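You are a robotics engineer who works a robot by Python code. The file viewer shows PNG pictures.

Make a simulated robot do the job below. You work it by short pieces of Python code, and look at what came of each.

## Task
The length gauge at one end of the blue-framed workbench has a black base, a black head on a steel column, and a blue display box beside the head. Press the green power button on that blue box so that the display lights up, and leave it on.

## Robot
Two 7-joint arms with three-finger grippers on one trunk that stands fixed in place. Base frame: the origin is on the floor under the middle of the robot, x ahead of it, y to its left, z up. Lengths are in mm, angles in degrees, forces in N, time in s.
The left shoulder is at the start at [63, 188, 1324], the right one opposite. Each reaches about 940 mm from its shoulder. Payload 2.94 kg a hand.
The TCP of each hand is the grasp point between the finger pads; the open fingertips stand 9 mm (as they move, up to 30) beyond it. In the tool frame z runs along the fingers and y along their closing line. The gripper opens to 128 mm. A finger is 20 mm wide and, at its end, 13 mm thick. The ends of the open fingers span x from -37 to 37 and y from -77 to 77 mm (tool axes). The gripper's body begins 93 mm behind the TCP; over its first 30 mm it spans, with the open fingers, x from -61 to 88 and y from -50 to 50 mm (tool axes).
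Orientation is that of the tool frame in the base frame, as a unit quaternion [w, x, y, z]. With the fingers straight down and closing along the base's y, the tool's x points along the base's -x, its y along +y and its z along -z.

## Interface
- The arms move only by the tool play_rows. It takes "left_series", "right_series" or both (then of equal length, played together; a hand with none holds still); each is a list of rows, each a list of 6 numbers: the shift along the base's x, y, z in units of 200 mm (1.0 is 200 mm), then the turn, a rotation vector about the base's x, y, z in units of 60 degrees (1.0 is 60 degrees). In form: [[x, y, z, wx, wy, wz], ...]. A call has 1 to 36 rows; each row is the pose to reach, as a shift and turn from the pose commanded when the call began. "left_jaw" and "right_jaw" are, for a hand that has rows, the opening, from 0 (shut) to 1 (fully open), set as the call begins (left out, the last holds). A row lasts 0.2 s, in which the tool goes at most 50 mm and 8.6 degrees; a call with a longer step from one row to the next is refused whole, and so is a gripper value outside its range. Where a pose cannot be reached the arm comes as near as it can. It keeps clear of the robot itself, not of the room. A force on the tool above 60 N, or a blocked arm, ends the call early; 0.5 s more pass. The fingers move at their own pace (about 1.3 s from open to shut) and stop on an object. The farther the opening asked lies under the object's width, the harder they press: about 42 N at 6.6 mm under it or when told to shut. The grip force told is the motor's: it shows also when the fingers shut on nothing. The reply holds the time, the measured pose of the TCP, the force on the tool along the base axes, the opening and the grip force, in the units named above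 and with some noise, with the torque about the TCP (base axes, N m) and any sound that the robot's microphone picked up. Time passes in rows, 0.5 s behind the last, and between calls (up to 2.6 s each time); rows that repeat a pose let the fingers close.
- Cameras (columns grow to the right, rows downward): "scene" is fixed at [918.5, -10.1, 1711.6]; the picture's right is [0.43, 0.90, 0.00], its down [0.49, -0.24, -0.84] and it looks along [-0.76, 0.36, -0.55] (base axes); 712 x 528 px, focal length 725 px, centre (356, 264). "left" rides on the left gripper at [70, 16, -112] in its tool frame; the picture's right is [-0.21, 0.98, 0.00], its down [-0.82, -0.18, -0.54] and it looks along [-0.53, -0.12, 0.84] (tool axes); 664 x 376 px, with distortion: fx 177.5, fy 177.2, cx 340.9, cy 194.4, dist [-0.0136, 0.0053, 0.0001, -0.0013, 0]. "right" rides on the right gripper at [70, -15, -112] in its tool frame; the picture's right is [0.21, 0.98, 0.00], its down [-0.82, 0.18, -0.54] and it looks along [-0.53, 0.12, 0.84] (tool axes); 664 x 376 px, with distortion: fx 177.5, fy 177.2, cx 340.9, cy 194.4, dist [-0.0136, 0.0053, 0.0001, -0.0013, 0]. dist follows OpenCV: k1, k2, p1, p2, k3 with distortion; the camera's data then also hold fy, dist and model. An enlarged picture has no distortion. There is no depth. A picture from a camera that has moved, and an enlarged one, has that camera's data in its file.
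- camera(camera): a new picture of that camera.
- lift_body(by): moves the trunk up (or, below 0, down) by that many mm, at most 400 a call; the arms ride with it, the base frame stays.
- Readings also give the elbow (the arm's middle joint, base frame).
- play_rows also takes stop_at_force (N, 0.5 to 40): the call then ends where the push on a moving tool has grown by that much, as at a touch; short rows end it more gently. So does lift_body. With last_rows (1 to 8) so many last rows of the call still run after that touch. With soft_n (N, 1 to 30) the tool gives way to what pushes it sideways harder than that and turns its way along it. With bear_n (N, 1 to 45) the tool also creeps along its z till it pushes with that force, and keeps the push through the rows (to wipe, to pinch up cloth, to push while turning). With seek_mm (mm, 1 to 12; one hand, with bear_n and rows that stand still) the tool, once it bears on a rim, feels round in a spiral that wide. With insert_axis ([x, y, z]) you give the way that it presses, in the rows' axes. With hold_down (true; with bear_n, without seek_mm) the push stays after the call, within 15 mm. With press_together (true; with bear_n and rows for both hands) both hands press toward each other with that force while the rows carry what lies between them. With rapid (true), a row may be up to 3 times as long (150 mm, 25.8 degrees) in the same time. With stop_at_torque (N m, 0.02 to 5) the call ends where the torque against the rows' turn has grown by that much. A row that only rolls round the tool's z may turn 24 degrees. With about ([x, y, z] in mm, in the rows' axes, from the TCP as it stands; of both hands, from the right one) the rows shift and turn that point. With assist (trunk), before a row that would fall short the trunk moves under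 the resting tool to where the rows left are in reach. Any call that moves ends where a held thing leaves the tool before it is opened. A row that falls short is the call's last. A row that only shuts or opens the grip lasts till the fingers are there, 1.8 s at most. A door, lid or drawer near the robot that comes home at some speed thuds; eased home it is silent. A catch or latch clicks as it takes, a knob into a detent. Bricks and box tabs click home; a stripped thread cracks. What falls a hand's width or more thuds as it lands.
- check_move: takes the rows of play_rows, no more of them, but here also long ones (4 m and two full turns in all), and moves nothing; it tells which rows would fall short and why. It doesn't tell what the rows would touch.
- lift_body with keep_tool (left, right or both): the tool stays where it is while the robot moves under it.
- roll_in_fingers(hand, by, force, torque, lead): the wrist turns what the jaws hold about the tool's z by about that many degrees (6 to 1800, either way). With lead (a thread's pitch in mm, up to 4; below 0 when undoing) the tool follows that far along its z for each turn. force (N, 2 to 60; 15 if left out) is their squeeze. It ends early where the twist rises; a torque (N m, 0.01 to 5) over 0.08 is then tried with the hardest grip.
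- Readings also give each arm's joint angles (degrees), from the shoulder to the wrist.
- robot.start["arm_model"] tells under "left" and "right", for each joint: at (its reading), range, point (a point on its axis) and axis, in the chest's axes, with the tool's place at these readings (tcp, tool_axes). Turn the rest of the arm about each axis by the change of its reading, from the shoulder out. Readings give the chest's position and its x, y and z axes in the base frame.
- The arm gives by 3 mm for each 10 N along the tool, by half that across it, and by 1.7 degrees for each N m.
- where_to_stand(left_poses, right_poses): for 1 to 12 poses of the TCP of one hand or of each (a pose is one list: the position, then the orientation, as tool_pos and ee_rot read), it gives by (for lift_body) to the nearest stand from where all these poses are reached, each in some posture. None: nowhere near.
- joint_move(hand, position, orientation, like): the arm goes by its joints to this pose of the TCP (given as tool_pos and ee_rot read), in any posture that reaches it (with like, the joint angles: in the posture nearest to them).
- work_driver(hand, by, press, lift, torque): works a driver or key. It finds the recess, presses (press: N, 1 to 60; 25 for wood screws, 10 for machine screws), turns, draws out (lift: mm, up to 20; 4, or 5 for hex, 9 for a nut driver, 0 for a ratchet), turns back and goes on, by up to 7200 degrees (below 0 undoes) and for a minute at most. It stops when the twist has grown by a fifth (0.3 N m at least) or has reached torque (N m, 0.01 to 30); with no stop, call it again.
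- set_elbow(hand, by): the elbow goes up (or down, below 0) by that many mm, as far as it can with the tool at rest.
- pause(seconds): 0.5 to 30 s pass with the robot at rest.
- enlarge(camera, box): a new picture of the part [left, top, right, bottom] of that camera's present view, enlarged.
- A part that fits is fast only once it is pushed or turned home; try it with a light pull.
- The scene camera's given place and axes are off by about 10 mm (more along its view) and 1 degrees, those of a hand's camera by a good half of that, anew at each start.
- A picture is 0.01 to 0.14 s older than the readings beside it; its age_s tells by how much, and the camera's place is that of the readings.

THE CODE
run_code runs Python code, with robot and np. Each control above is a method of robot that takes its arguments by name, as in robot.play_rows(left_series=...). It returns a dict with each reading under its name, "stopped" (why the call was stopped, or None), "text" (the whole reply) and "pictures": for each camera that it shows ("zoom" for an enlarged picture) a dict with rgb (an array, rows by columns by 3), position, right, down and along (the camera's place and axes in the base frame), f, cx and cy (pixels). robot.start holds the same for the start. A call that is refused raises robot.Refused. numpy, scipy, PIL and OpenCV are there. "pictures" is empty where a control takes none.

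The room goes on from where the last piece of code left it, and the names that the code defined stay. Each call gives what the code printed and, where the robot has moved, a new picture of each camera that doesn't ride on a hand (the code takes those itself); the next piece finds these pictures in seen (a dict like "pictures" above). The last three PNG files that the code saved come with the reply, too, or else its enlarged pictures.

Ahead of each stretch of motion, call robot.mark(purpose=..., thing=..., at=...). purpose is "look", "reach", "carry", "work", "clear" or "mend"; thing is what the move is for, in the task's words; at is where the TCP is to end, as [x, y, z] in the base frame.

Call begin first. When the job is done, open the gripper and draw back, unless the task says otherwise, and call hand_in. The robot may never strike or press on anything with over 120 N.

Request:
begin()

```text
The code runs in /workdir/runs/start0.
time_s: 0.0
left_tool_pos: [318.1, 479.5, 1404.3]
left_ee_rot: [0.0, 0.0, 1.0, 0.002]
left_contact_force: [0.6, -0.2, 0.3]
left_ft_torque: [-0.02, 0.01, -0.01]
left_grip_width: 127.9
left_gripper_force: 0.1
left_joint angles: [131.9, 23.8, 74.0, 99.2, 57.2, 113.0, 72.2]
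left_elbow: [386.4, 184.3, 1496.2]
right_tool_pos: [411.8, 38.7, 1430.1]
right_ee_rot: [0.0, 0.0, 1.0, 0.001]
right_contact_force: [0.0, -0.5, 0.5]
right_ft_torque: [0.01, -0.03, 0.01]
right_grip_width: 128.0
right_gripper_force: 0.0
right_joint angles: [138.3, 48.1, -67.9, 90.2, -53.0, 108.5, -97.8]
right_elbow: [343.5, -266.1, 1544.4]
trunk travel left (down, up): [-503.0, 44.0]
chest position: [19.2, 0.4, 1301.4]
chest axes: [[0.9586, 0.0004, -0.2848], [-0.0004, 1.0, 0.0], [0.2848, 0.0001, 0.9586]]
at 0 s; pictures: scene
```

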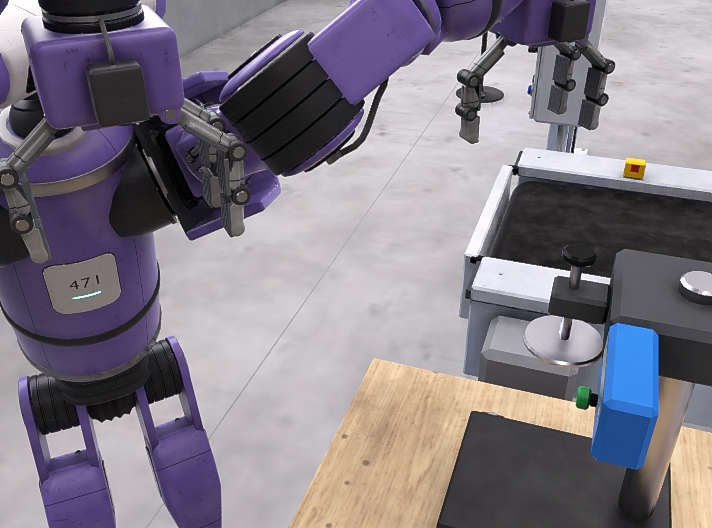

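```python
from PIL import Image
import json
print({k:v for k,v in robot.start.items() if k not in('pictures','text')})
P={}
for c in ['scene','left','right']:
    r=robot.camera(camera=c); p=r['pictures'][c]; P[c]=p
    print(c,{k:v for k,v in p.items() if k!='rgb'})
    if c!='scene': Image.fromarray(p['rgb']).resize((1328,752),Image.LANCZOS).save(c+'.png')
z=robot.enlarge(camera='scene',box=[512,290,712,490])
Image.fromarray(z['pictures']['zoom']['rgb']).save('z.png')
print({k:v for k,v in z['pictures']['zoom'].items() if k!='rgb'})
```

```text
{'stopped': None, 'time_s': 0.0, 'left_tool_pos': [318.1, 479.5, 1404.3], 'left_ee_rot': [0.0, 0.0, 1.0, 0.002], 'left_contact_force': [0.6, -0.2, 0.3], 'left_ft_torque': [-0.02, 0.01, -0.01], 'left_grip_width': 127.9, 'left_gripper_force': 0.1, 'left_joint angles': [131.9, 23.8, 74.0, 99.2, 57.2, 113.0, 72.2], 'left_elbow': [386.4, 184.3, 1496.2], 'right_tool_pos': [411.8, 38.7, 1430.1], 'right_ee_rot': [0.0, 0.0, 1.0, 0.001], 'right_contact_force': [0.0, -0.5, 0.5], 'right_ft_torque': [0.01, -0.03, 0.01], 'right_grip_width': 128.0, 'right_gripper_force': 0.0, 'right_joint angles': [138.3, 48.1, -67.9, 90.2, -53.0, 108.5, -97.8], 'right_elbow': [343.5, -266.1, 1544.4], 'trunk travel left (down, up)': [-503.0, 44.0], 'chest position': [19.2, 0.4, 1301.4], 'chest axes': [[0.9586, 0.0004, -0.2848], [-0.0004, 1.0, 0.0], [0.2848, 0.0001, 0.9586]], 'arm_model': {'left': {'at': [131.93, 23.77, 74.05, 99.18, 57.22, 113.0, 72.25], 'range': [[-66.0, 170.0], [-23.0, 147.0], [-147.0, 147.0], [2.0, 144.0], [-164.0, 164.0], [-115.0, 115.0], [-172.0, 172.0]], 'point': [[20.0, 125.6, 0.0], [36.1, 187.9, 34.4], [116.8, 178.5, 107.3], [296.8, 183.7, 290.3], [277.4, 279.7, 344.7], [190.5, 479.9, 412.2], [206.2, 480.0, 359.5]], 'axis': [[0.0, -0.9553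, -0.2955], [-0.6682, -0.2199, 0.7108], [-0.7391, 0.0866, -0.668], [-0.619, -0.4784, 0.6228], [0.3802, -0.8765, -0.2954], [-0.913, -0.3044, -0.2718], [-0.2851, -0.001, 0.9585]], 'slides': [False, False, False, False, False, False, False], 'tcp': [258.4, 480.2, 184.0], 'tool_axes': [[-0.9585, 0.0006, -0.2851], [0.0003, 1.0, 0.0011], [0.2851, 0.001, -0.9585]]}, 'right': {'at': [138.31, 48.08, -67.87, 90.19, -53.0, 108.46, -97.78], 'range': [[-66.0, 170.0], [-23.0, 147.0], [-147.0, 147.0], [2.0, 144.0], [-164.0, 164.0], [-115.0, 115.0], [-172.0, 172.0]], 'point': [[20.0, -125.6, 0.0], [34.4, -187.5, 36.0], [96.7, -220.3, 119.4], [243.2, -267.7, 324.8], [264.7, -176.1, 385.4], [272.3, 38.6, 463.4], [287.9, 38.6, 410.6]], 'axis': [[0.0, -0.9553, 0.2955], [0.7467, -0.1966, -0.6355], [0.5708, -0.3012, 0.7639], [-0.8203, -0.1694, 0.5462], [0.0333, 0.9394, 0.3413], [-0.9496, 0.1362, -0.2822], [0.285, 0.001, -0.9585]], 'slides': [False, False, False, False, False, False, False], 'tcp': [340.1, 38.8, 235.2], 'tool_axes': [[-0.9585, 0.0008, -0.285], [0.0005, 1.0, 0.0012], [0.285, 0.001, -0.9585]]}}}
scene {'position': array([ 918.5,  -10.1, 1711.6]), 'right': array([0.4312, 0.9023, 0.    ]), 'down': array([ 0.4933, -0.2358, -0.8373]), 'along': array([-0.7554,  0.361 , -0.5468]), 'f': 725.3, 'cx': 356.0, 'cy': 264.0, 'age_s': 0.035}
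left {'position': array([ 250.2,  495. , 1516.5]), 'right': array([0.2153, 0.9766, 0.0012]), 'down': array([ 0.8209, -0.1816,  0.5414]), 'along': array([ 0.5289, -0.1156, -0.8408]), 'f': 177.5, 'cx': 340.9, 'cy': 194.4, 'fy': 177.2, 'dist': array([-0.0136,  0.0053,  0.0001, -0.0013,  0.    ]), 'model': 'radial', 'age_s': 0.03}
right {'position': array([ 339.7,   23. , 1541.4]), 'right': array([-2.142e-01,  9.768e-01,  7.000e-04]), 'down': array([0.8217, 0.1798, 0.5409]), 'along': array([ 0.5282,  0.1164, -0.8411]), 'f': 177.5, 'cx': 340.9, 'cy': 194.4, 'fy': 177.2, 'dist': array([-0.0136,  0.0053,  0.0001, -0.0013,  0.    ]), 'model': 'radial', 'age_s': 0.021}
{'position': array([ 918.5,  -10.1, 1711.6]), 'right': array([0.4312, 0.9023, 0.    ]), 'down': array([ 0.4933, -0.2358, -0.8373]), 'along': array([-0.7554,  0.361 , -0.5468]), 'f': 1914.9, 'cx': -227.8, 'cy': -68.6, 'age_s': 0.035}
at 0 s; pictures: left.png, right.png, z.png
```

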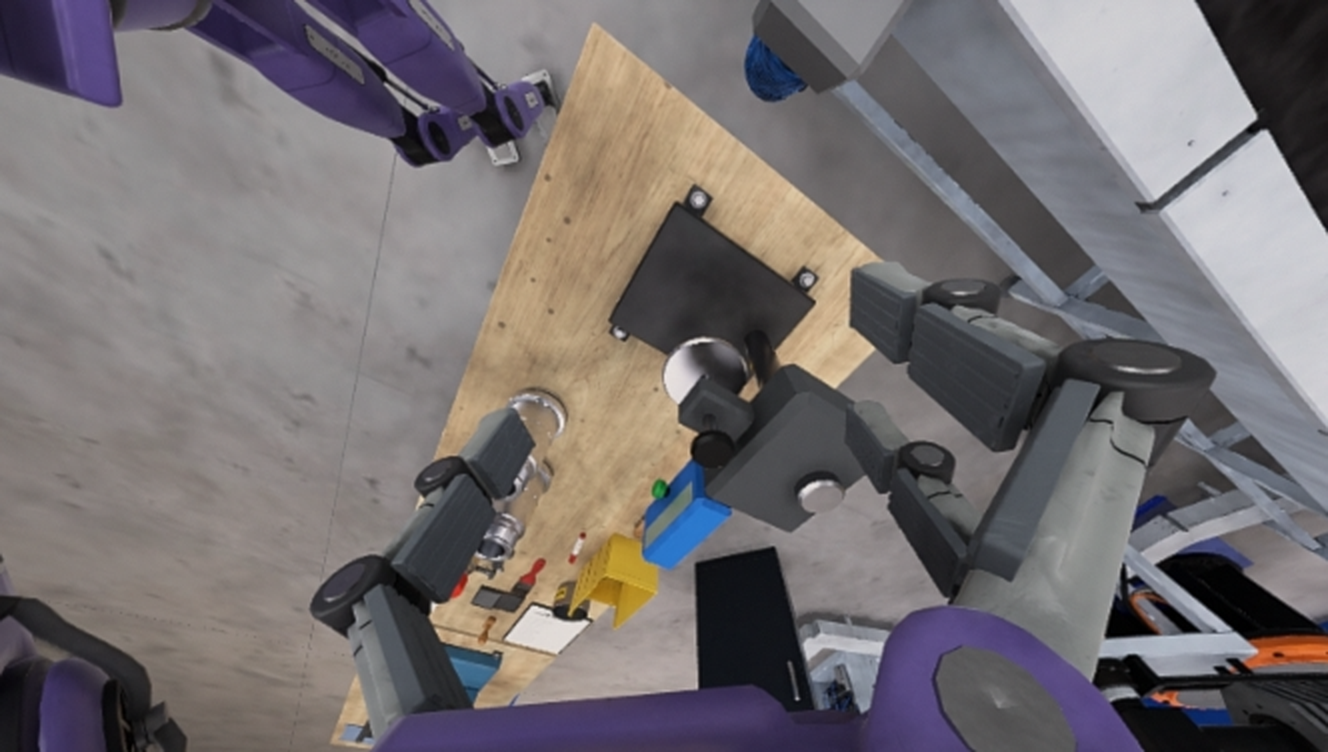

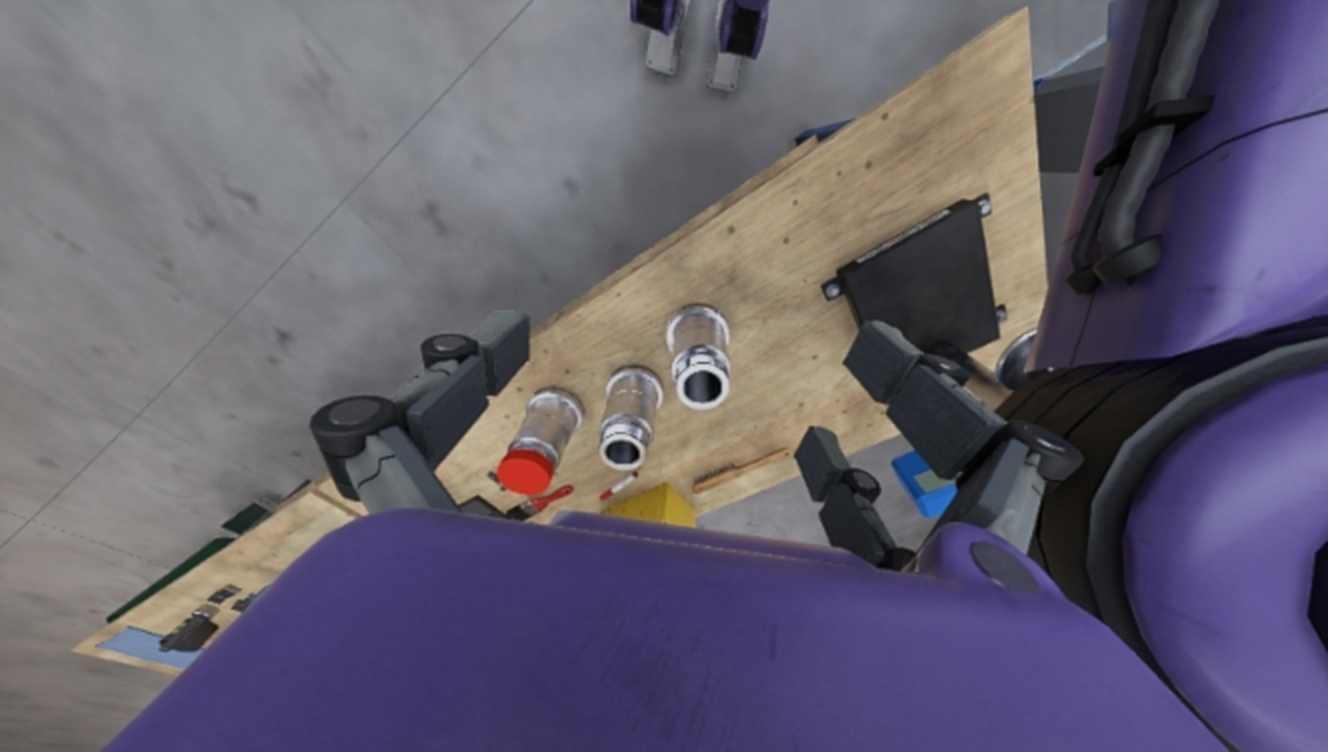

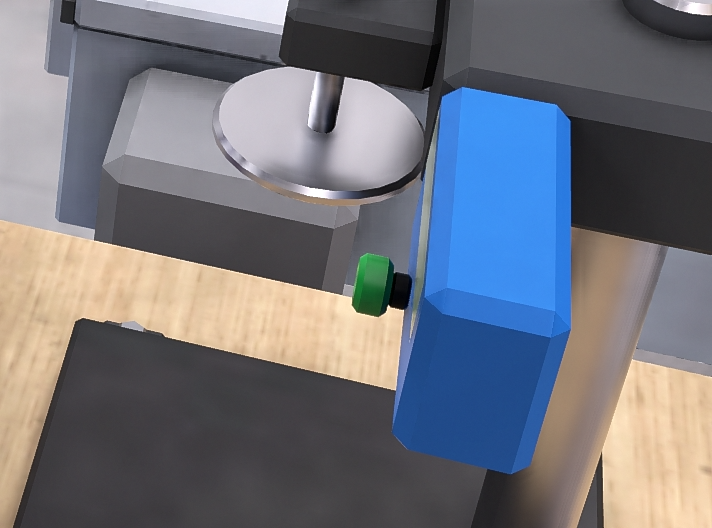

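```python
Z={}
z=robot.enlarge(camera='left',box=[300,190,410,300]); Z['l']=z['pictures']['zoom']
Image.fromarray(Z['l']['rgb']).save('zl.png')
z=robot.enlarge(camera='right',box=[420,200,510,280]); Z['r']=z['pictures']['zoom']
Image.fromarray(Z['r']['rgb']).save('zr.png')
z=robot.enlarge(camera='scene',box=[512,290,712,490]); Z['s']=z['pictures']['zoom']
z=robot.enlarge(camera='left',box=[270,70,440,240]); Z['l2']=z['pictures']['zoom']
Image.fromarray(Z['l2']['rgb']).save('zl2.png')
for k in Z: print(k,Z[k]['rgb'].shape,{a:v for a,v in Z[k].items() if a!='rgb'})
```

```text
l (377, 664, 3) {'position': array([ 250.2,  495. , 1516.5]), 'right': array([0.2153, 0.9766, 0.0012]), 'down': array([ 0.8209, -0.1816,  0.5414]), 'along': array([ 0.5289, -0.1156, -0.8408]), 'f': 603.1, 'cx': 283.2, 'cy': 15.1, 'age_s': 0.03}
r (377, 664, 3) {'position': array([ 339.7,   23. , 1541.4]), 'right': array([-2.142e-01,  9.768e-01,  7.000e-04]), 'down': array([0.8217, 0.1798, 0.5409]), 'along': array([ 0.5282,  0.1164, -0.8411]), 'f': 825.0, 'cx': -250.7, 'cy': -26.3, 'age_s': 0.021}
s (528, 712, 3) {'position': array([ 918.5,  -10.1, 1711.6]), 'right': array([0.4312, 0.9023, 0.    ]), 'down': array([ 0.4933, -0.2358, -0.8373]), 'along': array([-0.7554,  0.361 , -0.5468]), 'f': 1914.9, 'cx': -227.8, 'cy': -68.6, 'age_s': 0.035}
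l2 (377, 664, 3) {'position': array([ 250.2,  495. , 1516.5]), 'right': array([0.2153, 0.9766, 0.0012]), 'down': array([ 0.8209, -0.1816,  0.5414]), 'along': array([ 0.5289, -0.1156, -0.8408]), 'f': 389.5, 'cx': 300.1, 'cy': 275.8, 'age_s': 0.03}
at 0 s; pictures: zl.png, zr.png, zl2.png
```

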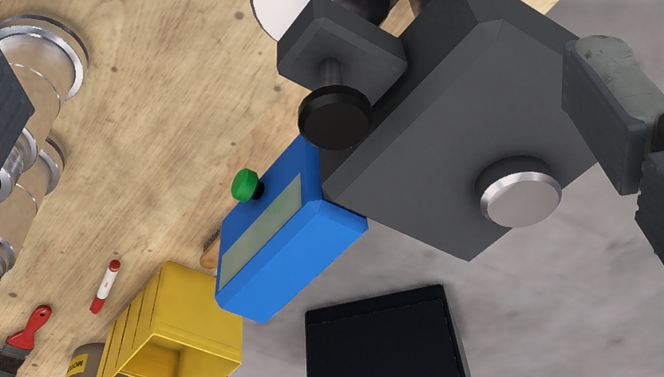

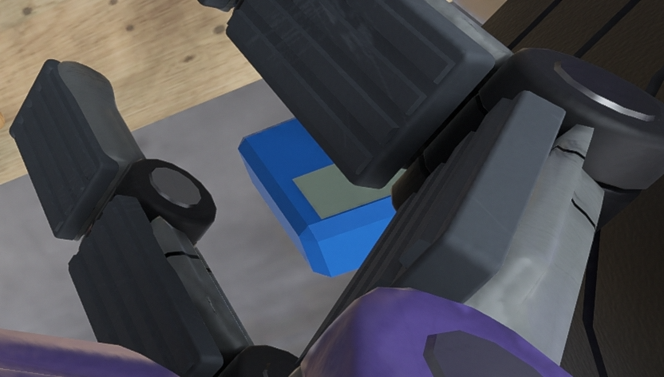

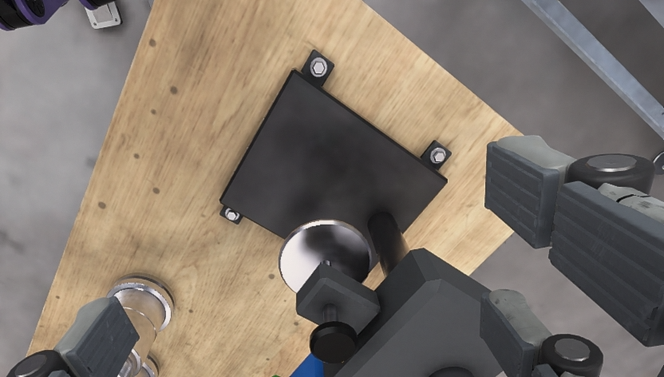

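```python
def ray(p,u,v):
    if 'dist' in p:
        import cv2
        K=np.array([[p['f'],0,p['cx']],[0,p['fy'],p['cy']],[0,0,1]])
        x,y=cv2.undistortPoints(np.array([[[u,v]]],float),K,np.array(p['dist']))[0,0]
    else: x=(u-p['cx'])/p['f'];y=(v-p['cy'])/p['f']
    d=p['right']*x+p['down']*y+p['along']; return np.array(p['position'],float),d/np.linalg.norm(d)
def tri(*rs):
    A=np.zeros((3,3));b=np.zeros(3)
    for o,d in rs:
        M=np.eye(3)-np.outer(d,d);A+=M;b+=M@o
    X=np.linalg.solve(A,b)
    return X.round(1),[round(float(np.linalg.norm(np.cross(X-o,d))),1) for o,d in rs]
def onz(r,z):
    o,d=r; return (o+d*(z-o[2])/d[2]).round(1)
def proj(p,X):
    d=np.array(X)-p['position']; return np.array([p['cx']+p['f']*(d@p['right'])/(d@p['along']),p['cy']+p['f']*(d@p['down'])/(d@p['along'])]).round(1)
print('button',tri(ray(Z['s'],373,285),ray(Z['l'],246,185)))
print('box top front far-from-head',tri(ray(Z['s'],440,291),ray(Z['l'],225,307),ray(Z['r'],315,270)))
print('box top back far-from-head',tri(ray(Z['s'],555,313),ray(Z['l'],260,323)))
print('box top front near-head',tri(ray(Z['s'],463,88),ray(Z['l'],318,213)))
print('box top back near-head',tri(ray(Z['s'],556,103),ray(Z['l'],362,229)))
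print('knob',tri(ray(P['scene'],579,251),ray(Z['l'],335,122)))
print('column top',tri(ray(P['scene'],699,283),ray(Z['l'],523,200)))
print('disc',tri(ray(Z['s'],320,130),ray(Z['l2'],325,262)))
print('base corner',tri(ray(Z['s'],78,321),ray(Z['l2'],293,71),ray(P['right'],965/2,200/2)))
print('table corner',tri(ray(P['scene'],374,360),ray(P['left'],595/2,24/2),ray(P['right'],1027/2,8/2)))
print('tube1 top',tri(ray(P['left'],520/2,478/2),ray(P['right'],703/2,385/2)))
print('tube1 bottom',tri(ray(P['left'],536/2,415/2),ray(P['right'],698/2,333/2)))
```

```text
button (array([ 557.5,  400.8, 1232.7]), [0.8, 0.8])
box top front far-from-head (array([ 612.1,  371.6, 1283.1]), [4.4, 4.3, 5.6])
box top back far-from-head (array([ 632.5,  395.4, 1287.2]), [0.5, 0.5])
box top front near-head (array([ 531.3,  452.9, 1285.8]), [1.0, 1.0])
box top back near-head (array([ 552.1,  476.2, 1285.5]), [0.2, 0.2])
knob (array([ 441.5,  476.5, 1310. ]), [1.0, 1.0])
column top (array([ 526.5,  562.3, 1298.6]), [3.1, 3.1])
disc (array([ 443.2,  477.1, 1193. ]), [0.4, 0.4])
base corner (array([293.8, 472. , 935.8]), [11.2, 5.7, 13.5])
table corner (array([ 83.6, 421.4, 901.5]), [2.3, 1.8, 2.6])
tube1 top (array([ 629.7,  121.4, 1079.6]), [12.2, 12.2])
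tube1 bottom (array([602.5, 112. , 937.4]), [8.7, 8.7])
at 0 s; pictures: none, as the robot has not moved
```

```python
from scipy.spatial.transform import Rotation as R, Slerp
for a,b,p in [((595/2,24/2),(447/2,425/2),P['left']),((1027/2,8/2),(535/2,328/2),P['right']),((374,360),(290,527),P['scene'])]:
    A=onz(ray(p,*a),902);B=onz(ray(p,*b),902);print('table edge',A,B,np.degrees(np.arctan2(*(B-A)[[1,0]])))
A=onz(ray(Z['l2'],293,69),930);B=onz(ray(Z['l2'],220,203),930);C=onz(ray(Z['l2'],448,181),930)
print(A,B,C,np.degrees(np.arctan2(*(B-A)[[1,0]])),np.degrees(np.arctan2(*(C-A)[[1,0]])))
def Rq(q): return R.from_quat([q[1],q[2],q[3],q[0]])
def qR(r): q=r.as_quat(); return [q[3],q[0],q[1],q[2]]
btn=np.array([557.5,400.8,1232.7]); ang=np.radians(46)
n=np.array([np.cos(ang),np.sin(ang),0]); t=np.array([n[1],-n[0],0]); up=np.array([0,0,1.])
def ori(tilt,roll):
    z=n*np.cos(np.radians(tilt))-up*np.sin(np.radians(tilt)); y=-t; x=np.cross(y,z)
    return R.from_matrix(np.c_[x,y,z])*R.from_euler('z',roll,degrees=True)
def row(p0,r0,p,r): return list((np.array(p)-p0)/200)+list((r*r0.inv()).as_rotvec(degrees=True)/60)
S=robot.start
for h in ['left','right']:
    p0=np.array(S[h+'_tool_pos']);r0=Rq(S[h+'_ee_rot'])
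    for tilt,roll in [(0,0),(0,45),(0,90),(20,45),(30,90)]:
        r=ori(tilt,roll)
        rows=[row(p0,r0,btn-n*110,r),row(p0,r0,btn-n*25,r)]
        c=robot.check_move(**{h+'_series':rows})
        print(h,tilt,roll,round(np.linalg.norm(rows[0][3:])*60),r.as_matrix()[:,0].round(2),c['text'])
```

```text
table edge [ 85.6 422.1 902. ] [ 617.8 -116.   902. ] -45.3158382463704
table edge [ 83.2 418.2 902. ] [ 665.2 -195.1  902. ] -46.4999984646818
table edge [ 82.1 423.5 902. ] [332.3 174.  902. ] -44.91973780383341
[296.5 475.8 930. ] [456.4 319.2 930. ] [498.1 675.7 930. ] -44.402624893584175 44.757404126759525
left 0 0 99 [ 0.  0. -1.] left hand would fall short: row 1, 2 (row 1: the arm would meet the other arm; short by 284.0 mm and 98.0 degrees; another posture of the arm reaches the last pose; with assist the robot looks for a place from which the rows are in reach)
left 0 45 90 [-0.51  0.49 -0.71] left hand would fall short: row 1, 2 (row 1: the arm would meet the other arm; short by 284.0 mm and 90.0 degrees; another posture of the arm reaches the last pose; with assist the robot looks for a place from which the rows are in reach)
left 0 90 98 [-0.72  0.69 -0.  ] left hand would fall short: row 1, 2 (row 1: the arm would meet the other arm; short by 284.0 mm and 98.0 degrees; another posture of the arm reaches the last pose; with assist the robot looks for a place from which the rows are in reach)
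left 20 45 70 [-0.68  0.32 -0.66] left hand would fall short: row 1, 2 (row 1: the arm would meet the other arm; short by 284.0 mm and 70.0 degrees; another posture of the arm reaches the last pose; with assist the robot looks for a place from which the rows are in reach)
left 30 90 73 [-0.72  0.69 -0.  ] left hand would fall short: row 1, 2 (row 1: the arm would meet the other arm; short by 284.0 mm and 73.0 degrees; another posture of the arm reaches the last pose; with assist the robot looks for a place from which the rows are in reach)
right 0 0 99 [ 0.  0. -1.] right hand would fall short: row 1, 2 (row 1: the arm would meet the other arm; short by 350.0 mm and 99.0 degrees; another posture of the arm reaches the last pose; with assist the robot looks for a place from which the rows are in reach)
right 0 45 90 [-0.51  0.49 -0.71] right hand would fall short: row 1, 2 (row 1: the arm would meet the other arm; short by 350.0 mm and 90.0 degrees; another posture of the arm reaches the last pose; with assist the robot looks for a place from which the rows are in reach)
right 0 90 98 [-0.72  0.69 -0.  ] right hand would fall short: row 1, 2 (row 1: the arm would meet the other arm; short by 350.0 mm and 98.0 degrees; another posture of the arm reaches the last pose; with assist the robot looks for a place from which the rows are in reach)
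right 20 45 70 [-0.68  0.32 -0.66] right hand would fall short: row 1, 2 (row 1: the arm would meet the other arm; short by 350.0 mm and 70.0 degrees; another posture of the arm reaches the last pose; with assist the robot looks for a place from which the rows are in reach)
right 30 90 73 [-0.72  0.69 -0.  ] right hand would fall short: row 1, 2 (row 1: the arm would meet the other arm; short by 350.0 mm and 73.0 degrees; another posture of the arm reaches the last pose; with assist the robot looks for a place from which the rows are in reach)
at 0 s; pictures: scene
```

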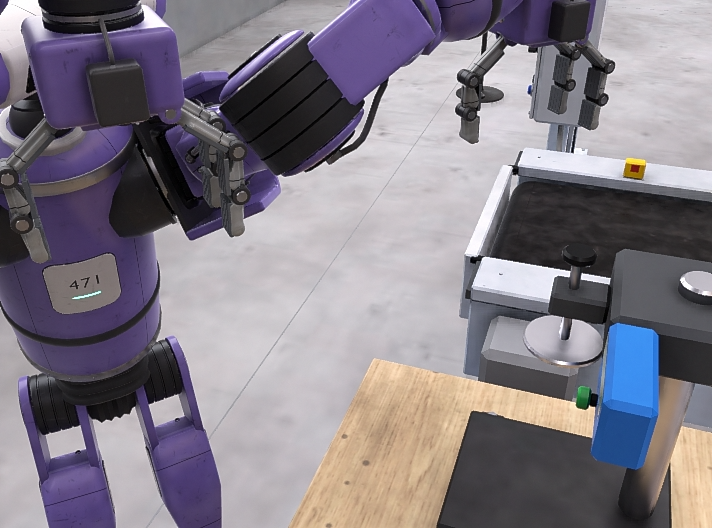

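```python
ang=np.radians(45)
n=np.array([np.cos(ang),np.sin(ang),0]); t=np.array([n[1],-n[0],0])
def bez(ps,s):
    ps=[np.array(p,float) for p in ps]
    while len(ps)>1: ps=[a*(1-s)+b*s for a,b in zip(ps,ps[1:])]
    return ps[0]
def sm(s): s=np.clip(s,0,1); return s*s*(3-2*s)
p0=np.array(S['right_tool_pos']);r0=Rq(S['right_ee_rot'])
def path(r1,c1,c2,pe,N=22,s0=0.05,s1=0.95):
    sl=Slerp([0,1],R.concatenate([r0,r1]));out=[]
    for i in range(1,N+1):
        u=i/N; s=0.5*u+0.5*sm(u)
        w=np.clip((s-s0)/(s1-s0),0,1)
        out.append((bez([p0,c1,c2,pe],s),sl(0.5*w+0.5*sm(w))))
    return out
pre=btn-n*100
for tilt,roll in [(0,0),(0,45),(0,90),(15,90),(0,135),(0,180),(0,-45)]:
  for c1,c2 in [((400,-30,1280),btn-n*340+t*100),((420,-60,1250),btn-n*340+t*150)]:
    pa=path(ori(tilt,roll),c1,c2,pre)
    rows=[row(p0,r0,p,r) for p,r in pa]+[row(p0,r0,btn-n*20,pa[-1][1])]
    c=robot.check_move(right_series=rows)
    print(tilt,roll,c1,c['text'])
print({k:v for k,v in c.items() if k!='pictures'})
```

```text
0 0 (400, -30, 1280) right hand would fall short: row 13, 14, 15, 16, 17, 18, 19, 20, 21, 22, 23 (row 13: joint 4, 6 at its end (1 is at the shoulder); short by 23.0 mm and 8.0 degrees; another posture of the arm reaches the last pose; with assist the robot looks for a place from which the rows are in reach)
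0 0 (420, -60, 1250) right hand would fall short: row 12, 13, 14, 15, 16, 17, 18, 19, 20, 21, 22, 23 (row 12: joint 4 at its end (1 is at the shoulder); short by 7.0 mm and 3.0 degrees; another posture of the arm reaches the last pose; with assist the robot looks for a place from which the rows are in reach)
0 45 (400, -30, 1280) right hand would fall short: row 14, 16, 17, 18, 19, 20, 21, 22, 23 (row 14: joint 4, 6 at its end (1 is at the shoulder); short by 23.0 mm and 7.0 degrees; another posture of the arm reaches the last pose; with assist the robot looks for a place from which the rows are in reach)
0 45 (420, -60, 1250) right hand would fall short: row 16, 17, 18, 19, 20, 21, 22, 23 (row 16: joint 5 at its end (1 is at the shoulder); short by 11.0 mm and 2.0 degrees; another posture of the arm reaches the last pose; with assist the robot looks for a place from which the rows are in reach)
0 90 (400, -30, 1280) right hand would fall short: row 16, 17, 18, 19, 20, 21, 22, 23 (row 16: joint 5 at its end (1 is at the shoulder); short by 4.0 mm and 1.0 degrees; another posture of the arm reaches the last pose; with assist the robot looks for a place from which the rows are in reach)
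0 90 (420, -60, 1250) right hand would fall short: row 17, 18, 19, 20, 21, 22, 23 (row 17: joint 5 at its end (1 is at the shoulder); short by 27.0 mm and 4.0 degrees; another posture of the arm reaches the last pose; with assist the robot looks for a place from which the rows are in reach)
15 90 (400, -30, 1280) right hand would fall short: row 20, 21 (row 20: joint 5 at its end (1 is at the shoulder); short by 10.0 mm and 1.0 degrees; another posture of the arm reaches the last pose; with assist the robot looks for a place from which the rows are in reach)
15 90 (420, -60, 1250) right hand would fall short: row 20, 21 (row 20: joint 5 at its end (1 is at the shoulder); short by 16.0 mm and 1.0 degrees; another posture of the arm reaches the last pose; with assist the robot looks for a place from which the rows are in reach)
0 135 (400, -30, 1280) right hand would fall short: row 17, 18, 19, 20, 21, 22, 23 (row 17: joint 5 at its end (1 is at the shoulder); short by 19.0 mm and 4.0 degrees; another posture of the arm reaches the last pose; with assist the robot looks for a place from which the rows are in reach)
0 135 (420, -60, 1250) right hand would fall short: row 17, 18, 19, 20, 21, 22, 23 (row 17: joint 5 at its end (1 is at the shoulder); short by 9.0 mm and 2.0 degrees; another posture of the arm reaches the last pose; with assist the robot looks for a place from which the rows are in reach)
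0 180 (400, -30, 1280) every row is in reach
0 180 (420, -60, 1250) every row is in reach
0 -45 (400, -30, 1280) right hand would fall short: row 13, 14, 16, 17, 18, 19, 20, 21, 22, 23 (row 13: joint 4, 6 at its end (1 is at the shoulder); short by 24.0 mm and 9.0 degrees; another posture of the arm reaches the last pose; with assist the robot looks for a place from which the rows are in reach)
0 -45 (420, -60, 1250) right hand would fall short: row 12, 13, 14, 15, 16, 17, 18, 19, 20, 21, 22, 23 (row 12: joint 4, 6 at its end (1 is at the shoulder); short by 5.0 mm and 3.0 degrees; another posture of the arm reaches the last pose; with assist the robot looks for a place from which the rows are in reach)
{'stopped': None, 'text': 'right hand would fall short: row 12, 13, 14, 15, 16, 17, 18, 19, 20, 21, 22, 23 (row 12: joint 4, 6 at its end (1 is at the shoulder); short by 5.0 mm and 3.0 degrees; another posture of the arm reaches the last pose; with assist the robot looks for a place from which the rows are in reach)', 'right hand would fall short': 'row 12, 13, 14, 15, 16, 17, 18, 19, 20, 21, 22, 23 (row 12: joint 4, 6 at its end (1 is at the shoulder); short by 5.0 mm and 3.0 degrees; another posture of the arm reaches the last pose; with assist the robot looks for a place from which the rows are in reach)'}
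at 0 s; pictures: scene
```

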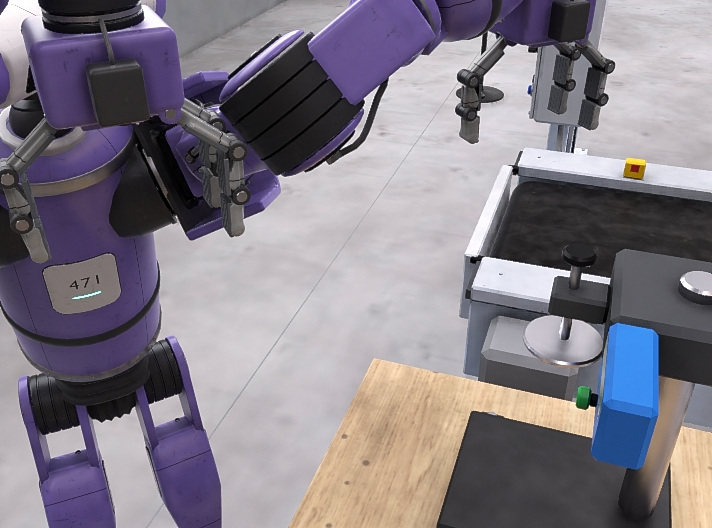

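```python
CP=np.array(S['chest position']);CA=np.array(S['chest axes']).T
def fk(h,q):
    m=S['arm_model'][h];Rr=np.eye(3);T=np.zeros(3);pts=[];ax=[]
    for i in range(7):
        p=np.array(m['point'][i]);a=np.array(m['axis'][i]);a=a/np.linalg.norm(a)
        pts.append(CP+CA@(Rr@p+T));ax.append(CA@Rr@a)
        Ri=R.from_rotvec(a*np.radians(q[i]-m['at'][i])).as_matrix()
        T=T+Rr@(p-Ri@p);Rr=Rr@Ri
    return CP+CA@(Rr@np.array(m['tcp'])+T),R.from_matrix(CA@Rr@np.array(m['tool_axes']).T),np.array(pts),np.array(ax)
def ik(h,q,p,r):
    q=np.array(q,float)
    for _ in range(40):
        P_,R_,pts,ax=fk(h,q)
        e=np.r_[(p-P_)/300,(r*R_.inv()).as_rotvec()]
        if np.linalg.norm(e)<1e-4:break
        J=np.r_[np.cross(ax,P_-pts).T/300,ax.T]
        q+=np.degrees(J.T@np.linalg.solve(J@J.T+1e-3*np.eye(6),e))*0.7
    return q
print(fk('right',S['right_joint angles'])[0], fk('right',S['right_joint angles'])[2].round())
print(fk('left',S['left_joint angles'])[2].round())
for tilt,roll in [(0,180),(10,90),(15,90),(20,90),(25,90),(30,90),(20,-90)]:
  for c1,c2 in [((420,-20,1290),btn-n*300+t*100),((440,0,1300),btn-n*260+t*80),((450,20,1330),btn-n*230+t*60)]:
    pa=path(ori(tilt,roll),c1,c2,pre)
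    rows=[row(p0,r0,p,r) for p,r in pa]+[row(p0,r0,btn-n*d,pa[-1][1]) for d in (70,40,15)]
    c=robot.check_move(right_series=rows)
    q=S['right_joint angles'];Q=[]
    for p,r in pa: q=ik('right',q,p,r);Q.append(q)
    print(tilt,roll,c1,q.round(),np.abs(np.diff(Q,axis=0)).sum(0).round(),c['text'][:130])
```

```text
[ 412.30165306   38.99236478 1429.82620625] [[  38. -125. 1296.]
 [  63. -187. 1326.]
 [ 146. -220. 1388.]
 [ 345. -267. 1543.]
 [ 383. -176. 1595.]
 [ 412.   39. 1668.]
 [ 412.   39. 1613.]]
[[  38.  126. 1296.]
 [  64.  188. 1324.]
 [ 162.  179. 1371.]
 [ 386.  184. 1495.]
 [ 383.  280. 1553.]
 [ 319.  480. 1642.]
 [ 319.  481. 1587.]]
0 180 (420, -20, 1290) [  72.    9.  -58.  112. -195.   61.   60.] [ 72.  86.  35.  69. 144. 131. 157.] every row is in reach
0 180 (440, 0, 1300) [  72.    9.  -58.  112. -195.   61.   60.] [ 72.  78.  35.  62. 143. 128. 157.] every row is in reach
0 180 (450, 20, 1330) [  73.    9.  -59.  112. -195.   62.   61.] [ 70.  71.  35.  58. 144. 127. 159.] every row is in reach
10 90 (420, -20, 1290) [ 100.   20.  -75.  113. -175.   69.   -5.] [ 40.  62.  10.  71. 122.  71.  93.] right hand would fall short: row 18, 19, 20, 21, 22, 23, 24, 25 (row 18: joint 5 at its end (1 is at the shoulder); short by 13.0 
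10 90 (440, 0, 1300) [ 101.   20.  -75.  113. -175.   69.   -4.] [ 39.  54.   9.  63. 122.  70.  94.] right hand would fall short: row 18, 19, 20, 21, 22, 23, 24, 25 (row 18: joint 5 at its end (1 is at the shoulder); short by 11.0 
10 90 (450, 20, 1330) [ 102.   20.  -76.  113. -175.   69.   -3.] [ 37.  47.  10.  57. 122.  69.  95.] right hand would fall short: row 18, 19, 20, 21, 22, 23, 24, 25 (row 18: joint 5 at its end (1 is at the shoulder); short by 9.0 m
15 90 (420, -20, 1290) [ 105.   21.  -76.  112. -167.   69.   -4.] [ 35.  58.  10.  68. 114.  68.  94.] right hand would fall short: row 20 (row 20: joint 5 at its end (1 is at the shoulder); short by 8.0 mm and 1.0 degrees; another p
15 90 (440, 0, 1300) [ 105.   21.  -76.  112. -167.   69.   -4.] [ 34.  51.   9.  60. 113.  68.  94.] right hand would fall short: row 20 (row 20: joint 5 at its end (1 is at the shoulder); short by 3.0 mm and 1.0 degrees; another p
15 90 (450, 20, 1330) [ 106.   21.  -77.  113. -166.   68.   -2.] [ 32.  44.  10.  54. 113.  68.  96.] every row is in reach
20 90 (420, -20, 1290) [ 109.   22.  -76.  111. -158.   68.   -5.] [ 30.  55.  10.  65. 105.  65.  94.] every row is in reach
20 90 (440, 0, 1300) [ 110.   22.  -77.  111. -158.   68.   -4.] [ 29.  48.   9.  57. 105.  65.  95.] every row is in reach
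20 90 (450, 20, 1330) [ 111.   22.  -78.  111. -158.   67.   -3.] [ 28.  41.  10.  51. 104.  64.  96.] every row is in reach
25 90 (420, -20, 1290) [ 113.   22.  -77.  110. -149.   66.   -6.] [26. 53. 10. 62. 96. 61. 94.] every row is in reach
25 90 (440, 0, 1300) [ 114.   22.  -77.  110. -149.   66.   -5.] [25. 45.  9. 54. 96. 60. 94.] every row is in reach
25 90 (450, 20, 1330) [ 115.   23.  -78.  110. -149.   65.   -4.] [24. 39. 10. 48. 96. 60. 95.] every row is in reach
30 90 (420, -20, 1290) [ 117.   23.  -78.  107. -141.   64.   -7.] [22. 50. 10. 60. 88. 57. 93.] every row is in reach
30 90 (440, 0, 1300) [ 118.   23.  -78.  107. -140.   64.   -7.] [21. 43. 10. 51. 87. 57. 93.] every row is in reach
30 90 (450, 20, 1330) [ 119.   23.  -79.  107. -140.   63.   -6.] [20. 37. 11. 45. 87. 57. 93.] every row is in reach
20 -90 (420, -20, 1290) [ 129.   23.  -94.  111. -156.   59. -162.] [  9.  30.  27.  67. 105.  49.  64.] every row is in reach
20 -90 (440, 0, 1300) [ 130.   23.  -95.  111. -156.   59. -161.] [  8.  27.  28.  58. 104.  49.  63.] every row is in reach
20 -90 (450, 20, 1330) [ 130.   23.  -96.  111. -156.   58. -160.] [  8.  26.  28.  51. 103.  49.  62.] right hand would fall short: row 8, 9, 10, 11, 12, 13, 14, 15, 16, 17, 18, 19, 20, 21, 22, 23, 24, 25 (row 8: the arm would meet t
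at 0 s; pictures: scene
```

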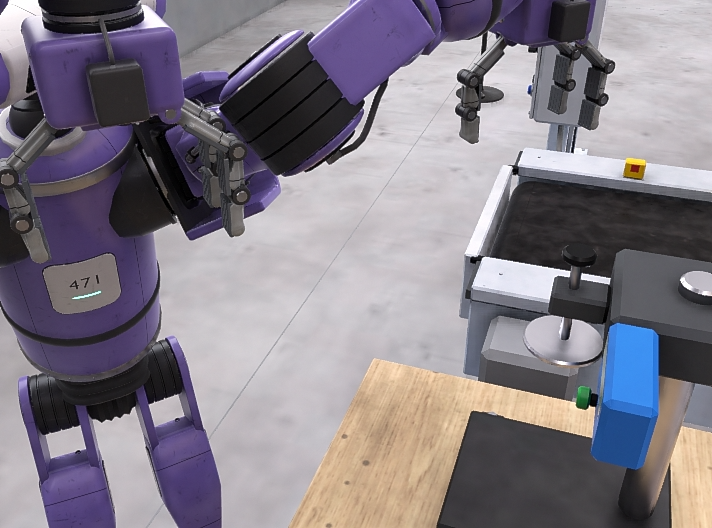

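```python
r1=ori(20,90)
pre=btn-n*75+up*10
pa=path(r1,(425,-20,1290),btn-n*280+t*90,pre,N=18)
rows=[row(p0,r0,p,r) for p,r in pa]
d=np.diff(np.r_[[np.zeros(6)],rows],axis=0)
print((np.linalg.norm(d[:,:3],axis=1)*200).round(),(np.linalg.norm(d[:,3:],axis=1)*60).round(1))
print(robot.check_move(right_series=rows+[row(p0,r0,pre+n*d,r1) for d in (30,60)])['text'])
LP=fk('left',S['left_joint angles'])[2]
La=np.r_[np.linspace(LP[1],LP[3],20),np.linspace(LP[3],LP[5],20)]
box=np.array([[x,y,z] for x in np.linspace(-61,95,5) for y in np.linspace(-55,55,4) for z in np.linspace(-185,-93,4)])
from scipy.spatial.distance import cdist
q=S['right_joint angles']
for p,r in [(p0,r0)]+pa+[(pre+n*55,r1)]:
    q=ik('right',q,p,r);pts=fk('right',q)[2]
    B=p+r.apply(box)
    print(p.round(),pts[3].round(),'body-left',cdist(B,La).min().round(),'forearm-left',cdist(np.linspace(pts[3],pts[5],20),La).min().round(),'body-spindle',cdist(B,np.linspace([443,477,1190],[443,477,1315],10)).min().round())
```

```text
[14. 17. 18. 19. 19. 20. 22. 24. 27. 29. 31. 33. 34. 34. 32. 30. 26. 21.] [0.  1.1 2.8 3.8 4.9 6.  6.8 7.5 7.8 7.8 7.5 6.8 6.  4.9 3.8 2.8 1.1 0. ]
every row is in reach
[ 412.   39. 1430.] [ 345. -268. 1543.] body-left 96.0 forearm-left 228.0 body-spindle 436.0
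[ 413.   34. 1417.] [ 347. -276. 1537.] body-left 98.0 forearm-left 222.0 body-spindle 435.0
[ 414.   29. 1401.] [ 349. -288. 1530.] body-left 102.0 forearm-left 216.0 body-spindle 434.0
[ 416.   27. 1383.] [ 349. -303. 1520.] body-left 107.0 forearm-left 214.0 body-spindle 434.0
[ 418.   27. 1364.] [ 349. -319. 1510.] body-left 108.0 forearm-left 213.0 body-spindle 433.0
[ 420.   31. 1345.] [ 348. -335. 1500.] body-left 108.0 forearm-left 213.0 body-spindle 429.0
[ 422.   40. 1327.] [ 347. -348. 1489.] body-left 107.0 forearm-left 214.0 body-spindle 422.0
[ 425.   53. 1310.] [ 347. -359. 1479.] body-left 105.0 forearm-left 214.0 body-spindle 411.0
[ 428.   71. 1294.] [ 349. -364. 1470.] body-left 98.0 forearm-left 214.0 body-spindle 394.0
[ 433.   93. 1280.] [ 355. -361. 1461.] body-left 91.0 forearm-left 209.0 body-spindle 373.0
[ 438.  119. 1268.] [ 366. -350. 1451.] body-left 82.0 forearm-left 200.0 body-spindle 349.0
[ 444.  148. 1259.] [ 382. -329. 1436.] body-left 73.0 forearm-left 186.0 body-spindle 322.0
[ 452.  180. 1252.] [ 400. -300. 1415.] body-left 61.0 forearm-left 170.0 body-spindle 293.0
[ 460.  212. 1247.] [ 414. -268. 1392.] body-left 59.0 forearm-left 154.0 body-spindle 261.0
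[ 469.  244. 1244.] [ 424. -235. 1372.] body-left 72.0 forearm-left 141.0 body-spindle 230.0
[ 479.  275. 1242.] [ 429. -205. 1357.] body-left 92.0 forearm-left 133.0 body-spindle 199.0
[ 488.  303. 1242.] [ 430. -178. 1346.] body-left 110.0 forearm-left 130.0 body-spindle 170.0
[ 497.  328. 1242.] [ 429. -155. 1342.] body-left 125.0 forearm-left 130.0 body-spindle 145.0
[ 504.  348. 1243.] [ 426. -138. 1342.] body-left 137.0 forearm-left 132.0 body-spindle 124.0
[ 543.  387. 1243.] [ 421. -107. 1341.] body-left 170.0 forearm-left 151.0 body-spindle 74.0
at 0 s; pictures: scene
```

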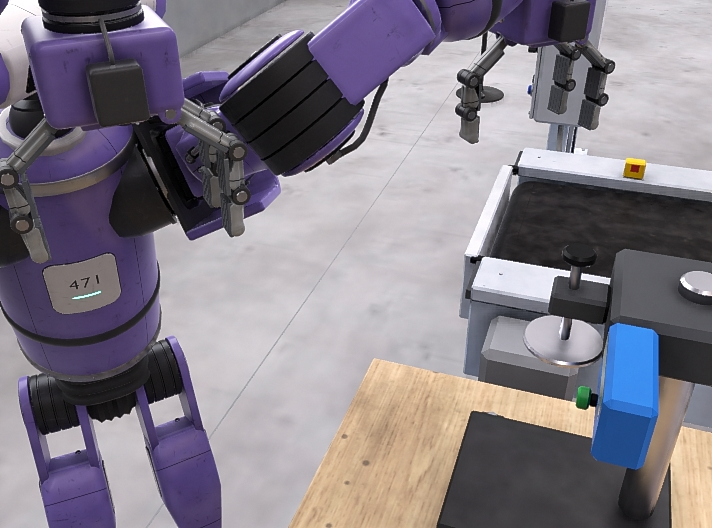

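```python
for c1,c2,s1 in [((425,-20,1260),btn-n*280+t*100-up*30,0.9),((430,-20,1240),btn-n*270+t*110-up*40,0.9),((450,-20,1250),btn-n*250+t*130-up*30,0.85),((425,-20,1230),btn-n*280+t*100-up*50,0.85)]:
    pa=path(r1,c1,c2,pre,N=19,s1=s1)
    rows=[row(p0,r0,p,r) for p,r in pa]
    d=np.diff(np.r_[[np.zeros(6)],rows],axis=0)
    print((np.linalg.norm(d[:,:3],axis=1)*200).max().round(),(np.linalg.norm(d[:,:3],axis=1)*200).sum().round(),(np.linalg.norm(d[:,3:],axis=1)*60).max().round(1),min(p[2] for p,r in pa).round())
    print([int(cdist(p+r.apply(box),La).min()) for p,r in pa])
    print(robot.check_move(right_series=rows+[row(p0,r0,pre+n*d,r1) for d in (30,60)])['text'])
```

```text
32.0 472.0 7.9 1231.0
[97, 101, 106, 108, 112, 113, 113, 112, 110, 103, 96, 85, 79, 80, 89, 104, 117, 128, 136]
every row is in reach
32.0 482.0 7.9 1224.0
[96, 101, 105, 109, 113, 116, 118, 118, 115, 110, 103, 93, 87, 88, 95, 108, 120, 129, 136]
every row is in reach
31.0 474.0 8.3 1229.0
[97, 101, 105, 110, 114, 117, 120, 121, 119, 115, 108, 99, 93, 92, 99, 109, 120, 129, 136]
every row is in reach
32.0 490.0 8.3 1218.0
[96, 101, 105, 110, 114, 118, 121, 122, 120, 116, 109, 99, 93, 92, 98, 109, 120, 129, 136]
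every row is in reach
at 0 s; pictures: scene
```

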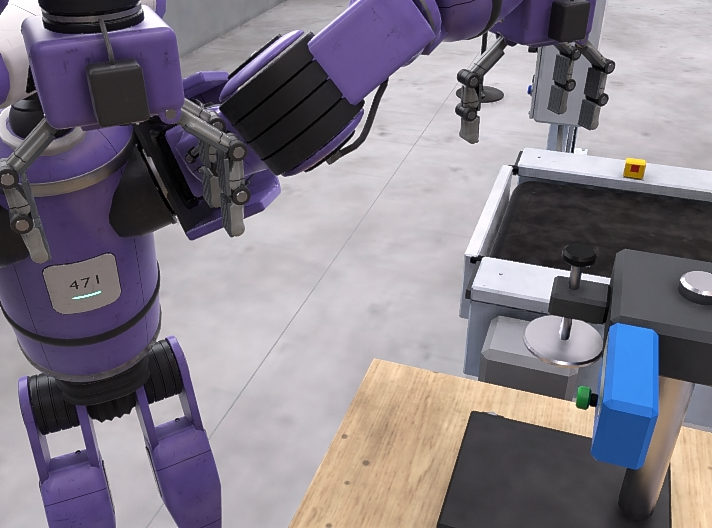

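```python
pa=path(r1,(450,-20,1250),btn-n*250+t*130-up*30,pre,N=19,s1=0.85)
rows=[row(p0,r0,p,r) for p,r in pa]
robot.mark(purpose='reach',thing='green power button',at=[float(v) for v in pre])
res=robot.play_rows(right_series=rows,right_jaw=0)
print(res['text'])
for c in ['left','right']:
    P[c]=robot.camera(camera=c)['pictures'][c]
    Image.fromarray(P[c]['rgb']).resize((1328,752),Image.LANCZOS).save(c+'.png')
```

```text
time_s: 4.3
left_tool_pos: [318.1, 479.6, 1404.3]
left_ee_rot: [0.0, 0.0, 1.0, 0.002]
left_contact_force: [-0.1, -0.8, -0.2]
left_ft_torque: [-0.01, -0.02, -0.02]
left_grip_width: 127.9
left_gripper_force: 0.0
left_joint angles: [131.9, 23.8, 74.0, 99.2, 57.2, 113.0, 72.2]
left_elbow: [386.4, 184.3, 1496.2]
right_tool_pos: [503.1, 345.8, 1243.9]
right_ee_rot: [0.22, 0.314, 0.757, 0.528]
right_contact_force: [0.2, -0.4, 0.1]
right_ft_torque: [-0.02, 0.01, 0.0]
right_grip_width: 0.0
right_gripper_force: 0.0
right_joint angles: [109.9, 19.8, -75.0, 106.1, -156.0, 65.2, -7.2]
right_elbow: [426.7, -137.6, 1337.5]
right joints allow a turn about the tool's z of: [200.0, -20.0]
trunk travel left (down, up): [-503.0, 44.0]
chest position: [19.1, 0.5, 1301.4]
chest axes: [[0.9586, 0.0, -0.2847], [0.0, 1.0, -0.0001], [0.2847, 0.0001, 0.9586]]
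at 5 s; pictures: scene, left.png, right.png
```

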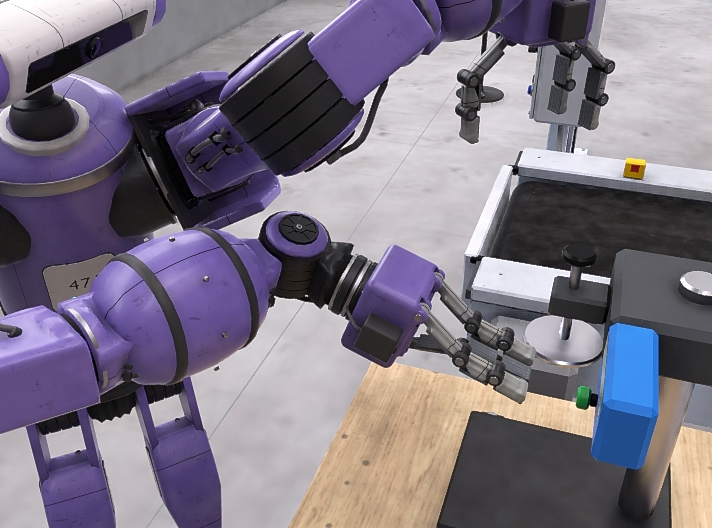

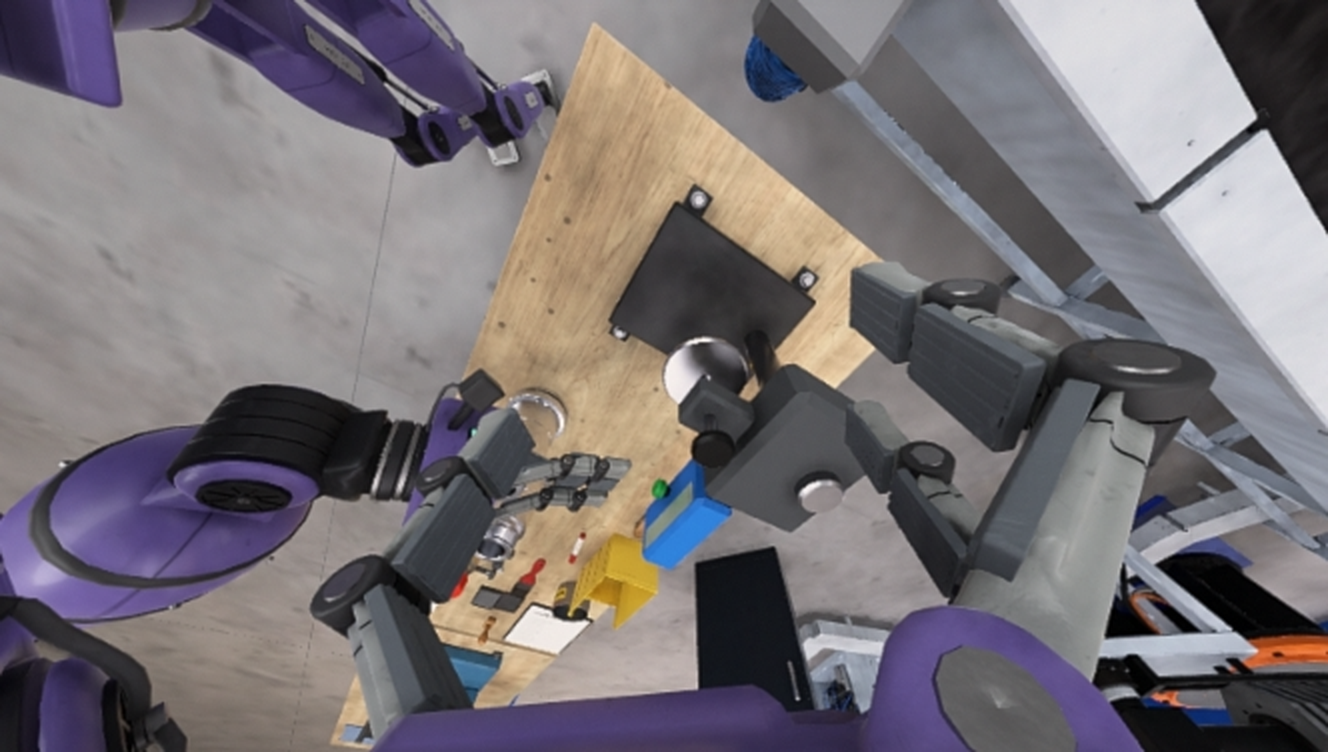

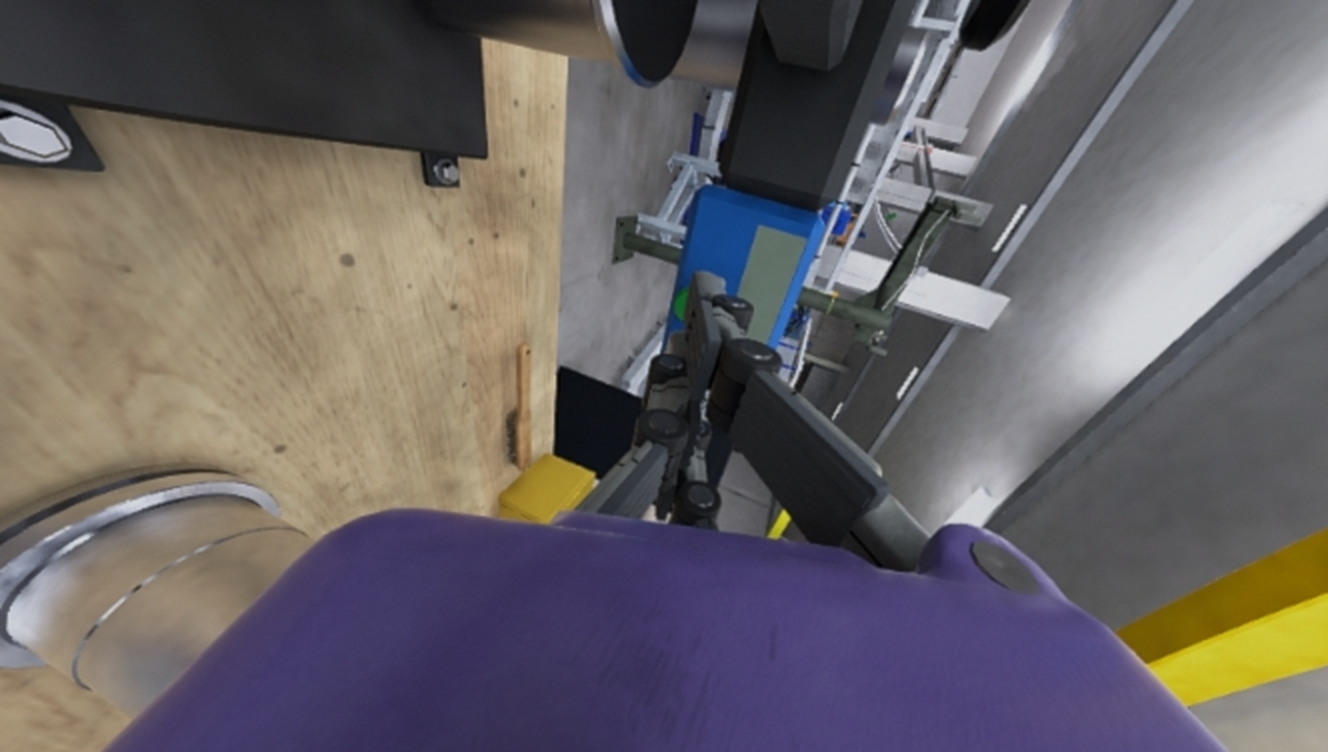

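```python
Z['s2']=robot.enlarge(camera='scene',box=[470,315,620,425])['pictures']['zoom']
Z['l3']=robot.enlarge(camera='left',box=[280,220,360,265])['pictures']['zoom']
Z['r3']=robot.enlarge(camera='right',box=[300,90,420,200])['pictures']['zoom']
for k in ['s2','l3','r3']:
    im=Image.fromarray(Z[k]['rgb']); im.resize((im.width*2,im.height*2),Image.LANCZOS).save(k+'.png')
pc=np.array(res['right_tool_pos']);rc=Rq(res['right_ee_rot'])
for k in ['s2','l3','r3']:
    print(k,[ (proj(Z[k],pc+rc.apply(v))*2).tolist() for v in [(0,0,25),(27,6,25),(-27,6,25)]],proj(Z[k],btn)*2)
print(robot.camera(camera='right')['text'])
```

```text
s2 [[541.2, 652.2], [607.0, 448.6], [528.8, 792.2]] [1086.6  792.4]
l3 [[474.4, 271.4], [578.2, 183.4], [391.4, 426.4]] [823.6 403. ]
r3 [[540.4, 616.8], [640.8, 426.4], [540.2, 791.4]] [634.2 485.6]
taken
at 10 s; pictures: s2.png, l3.png, r3.png
```

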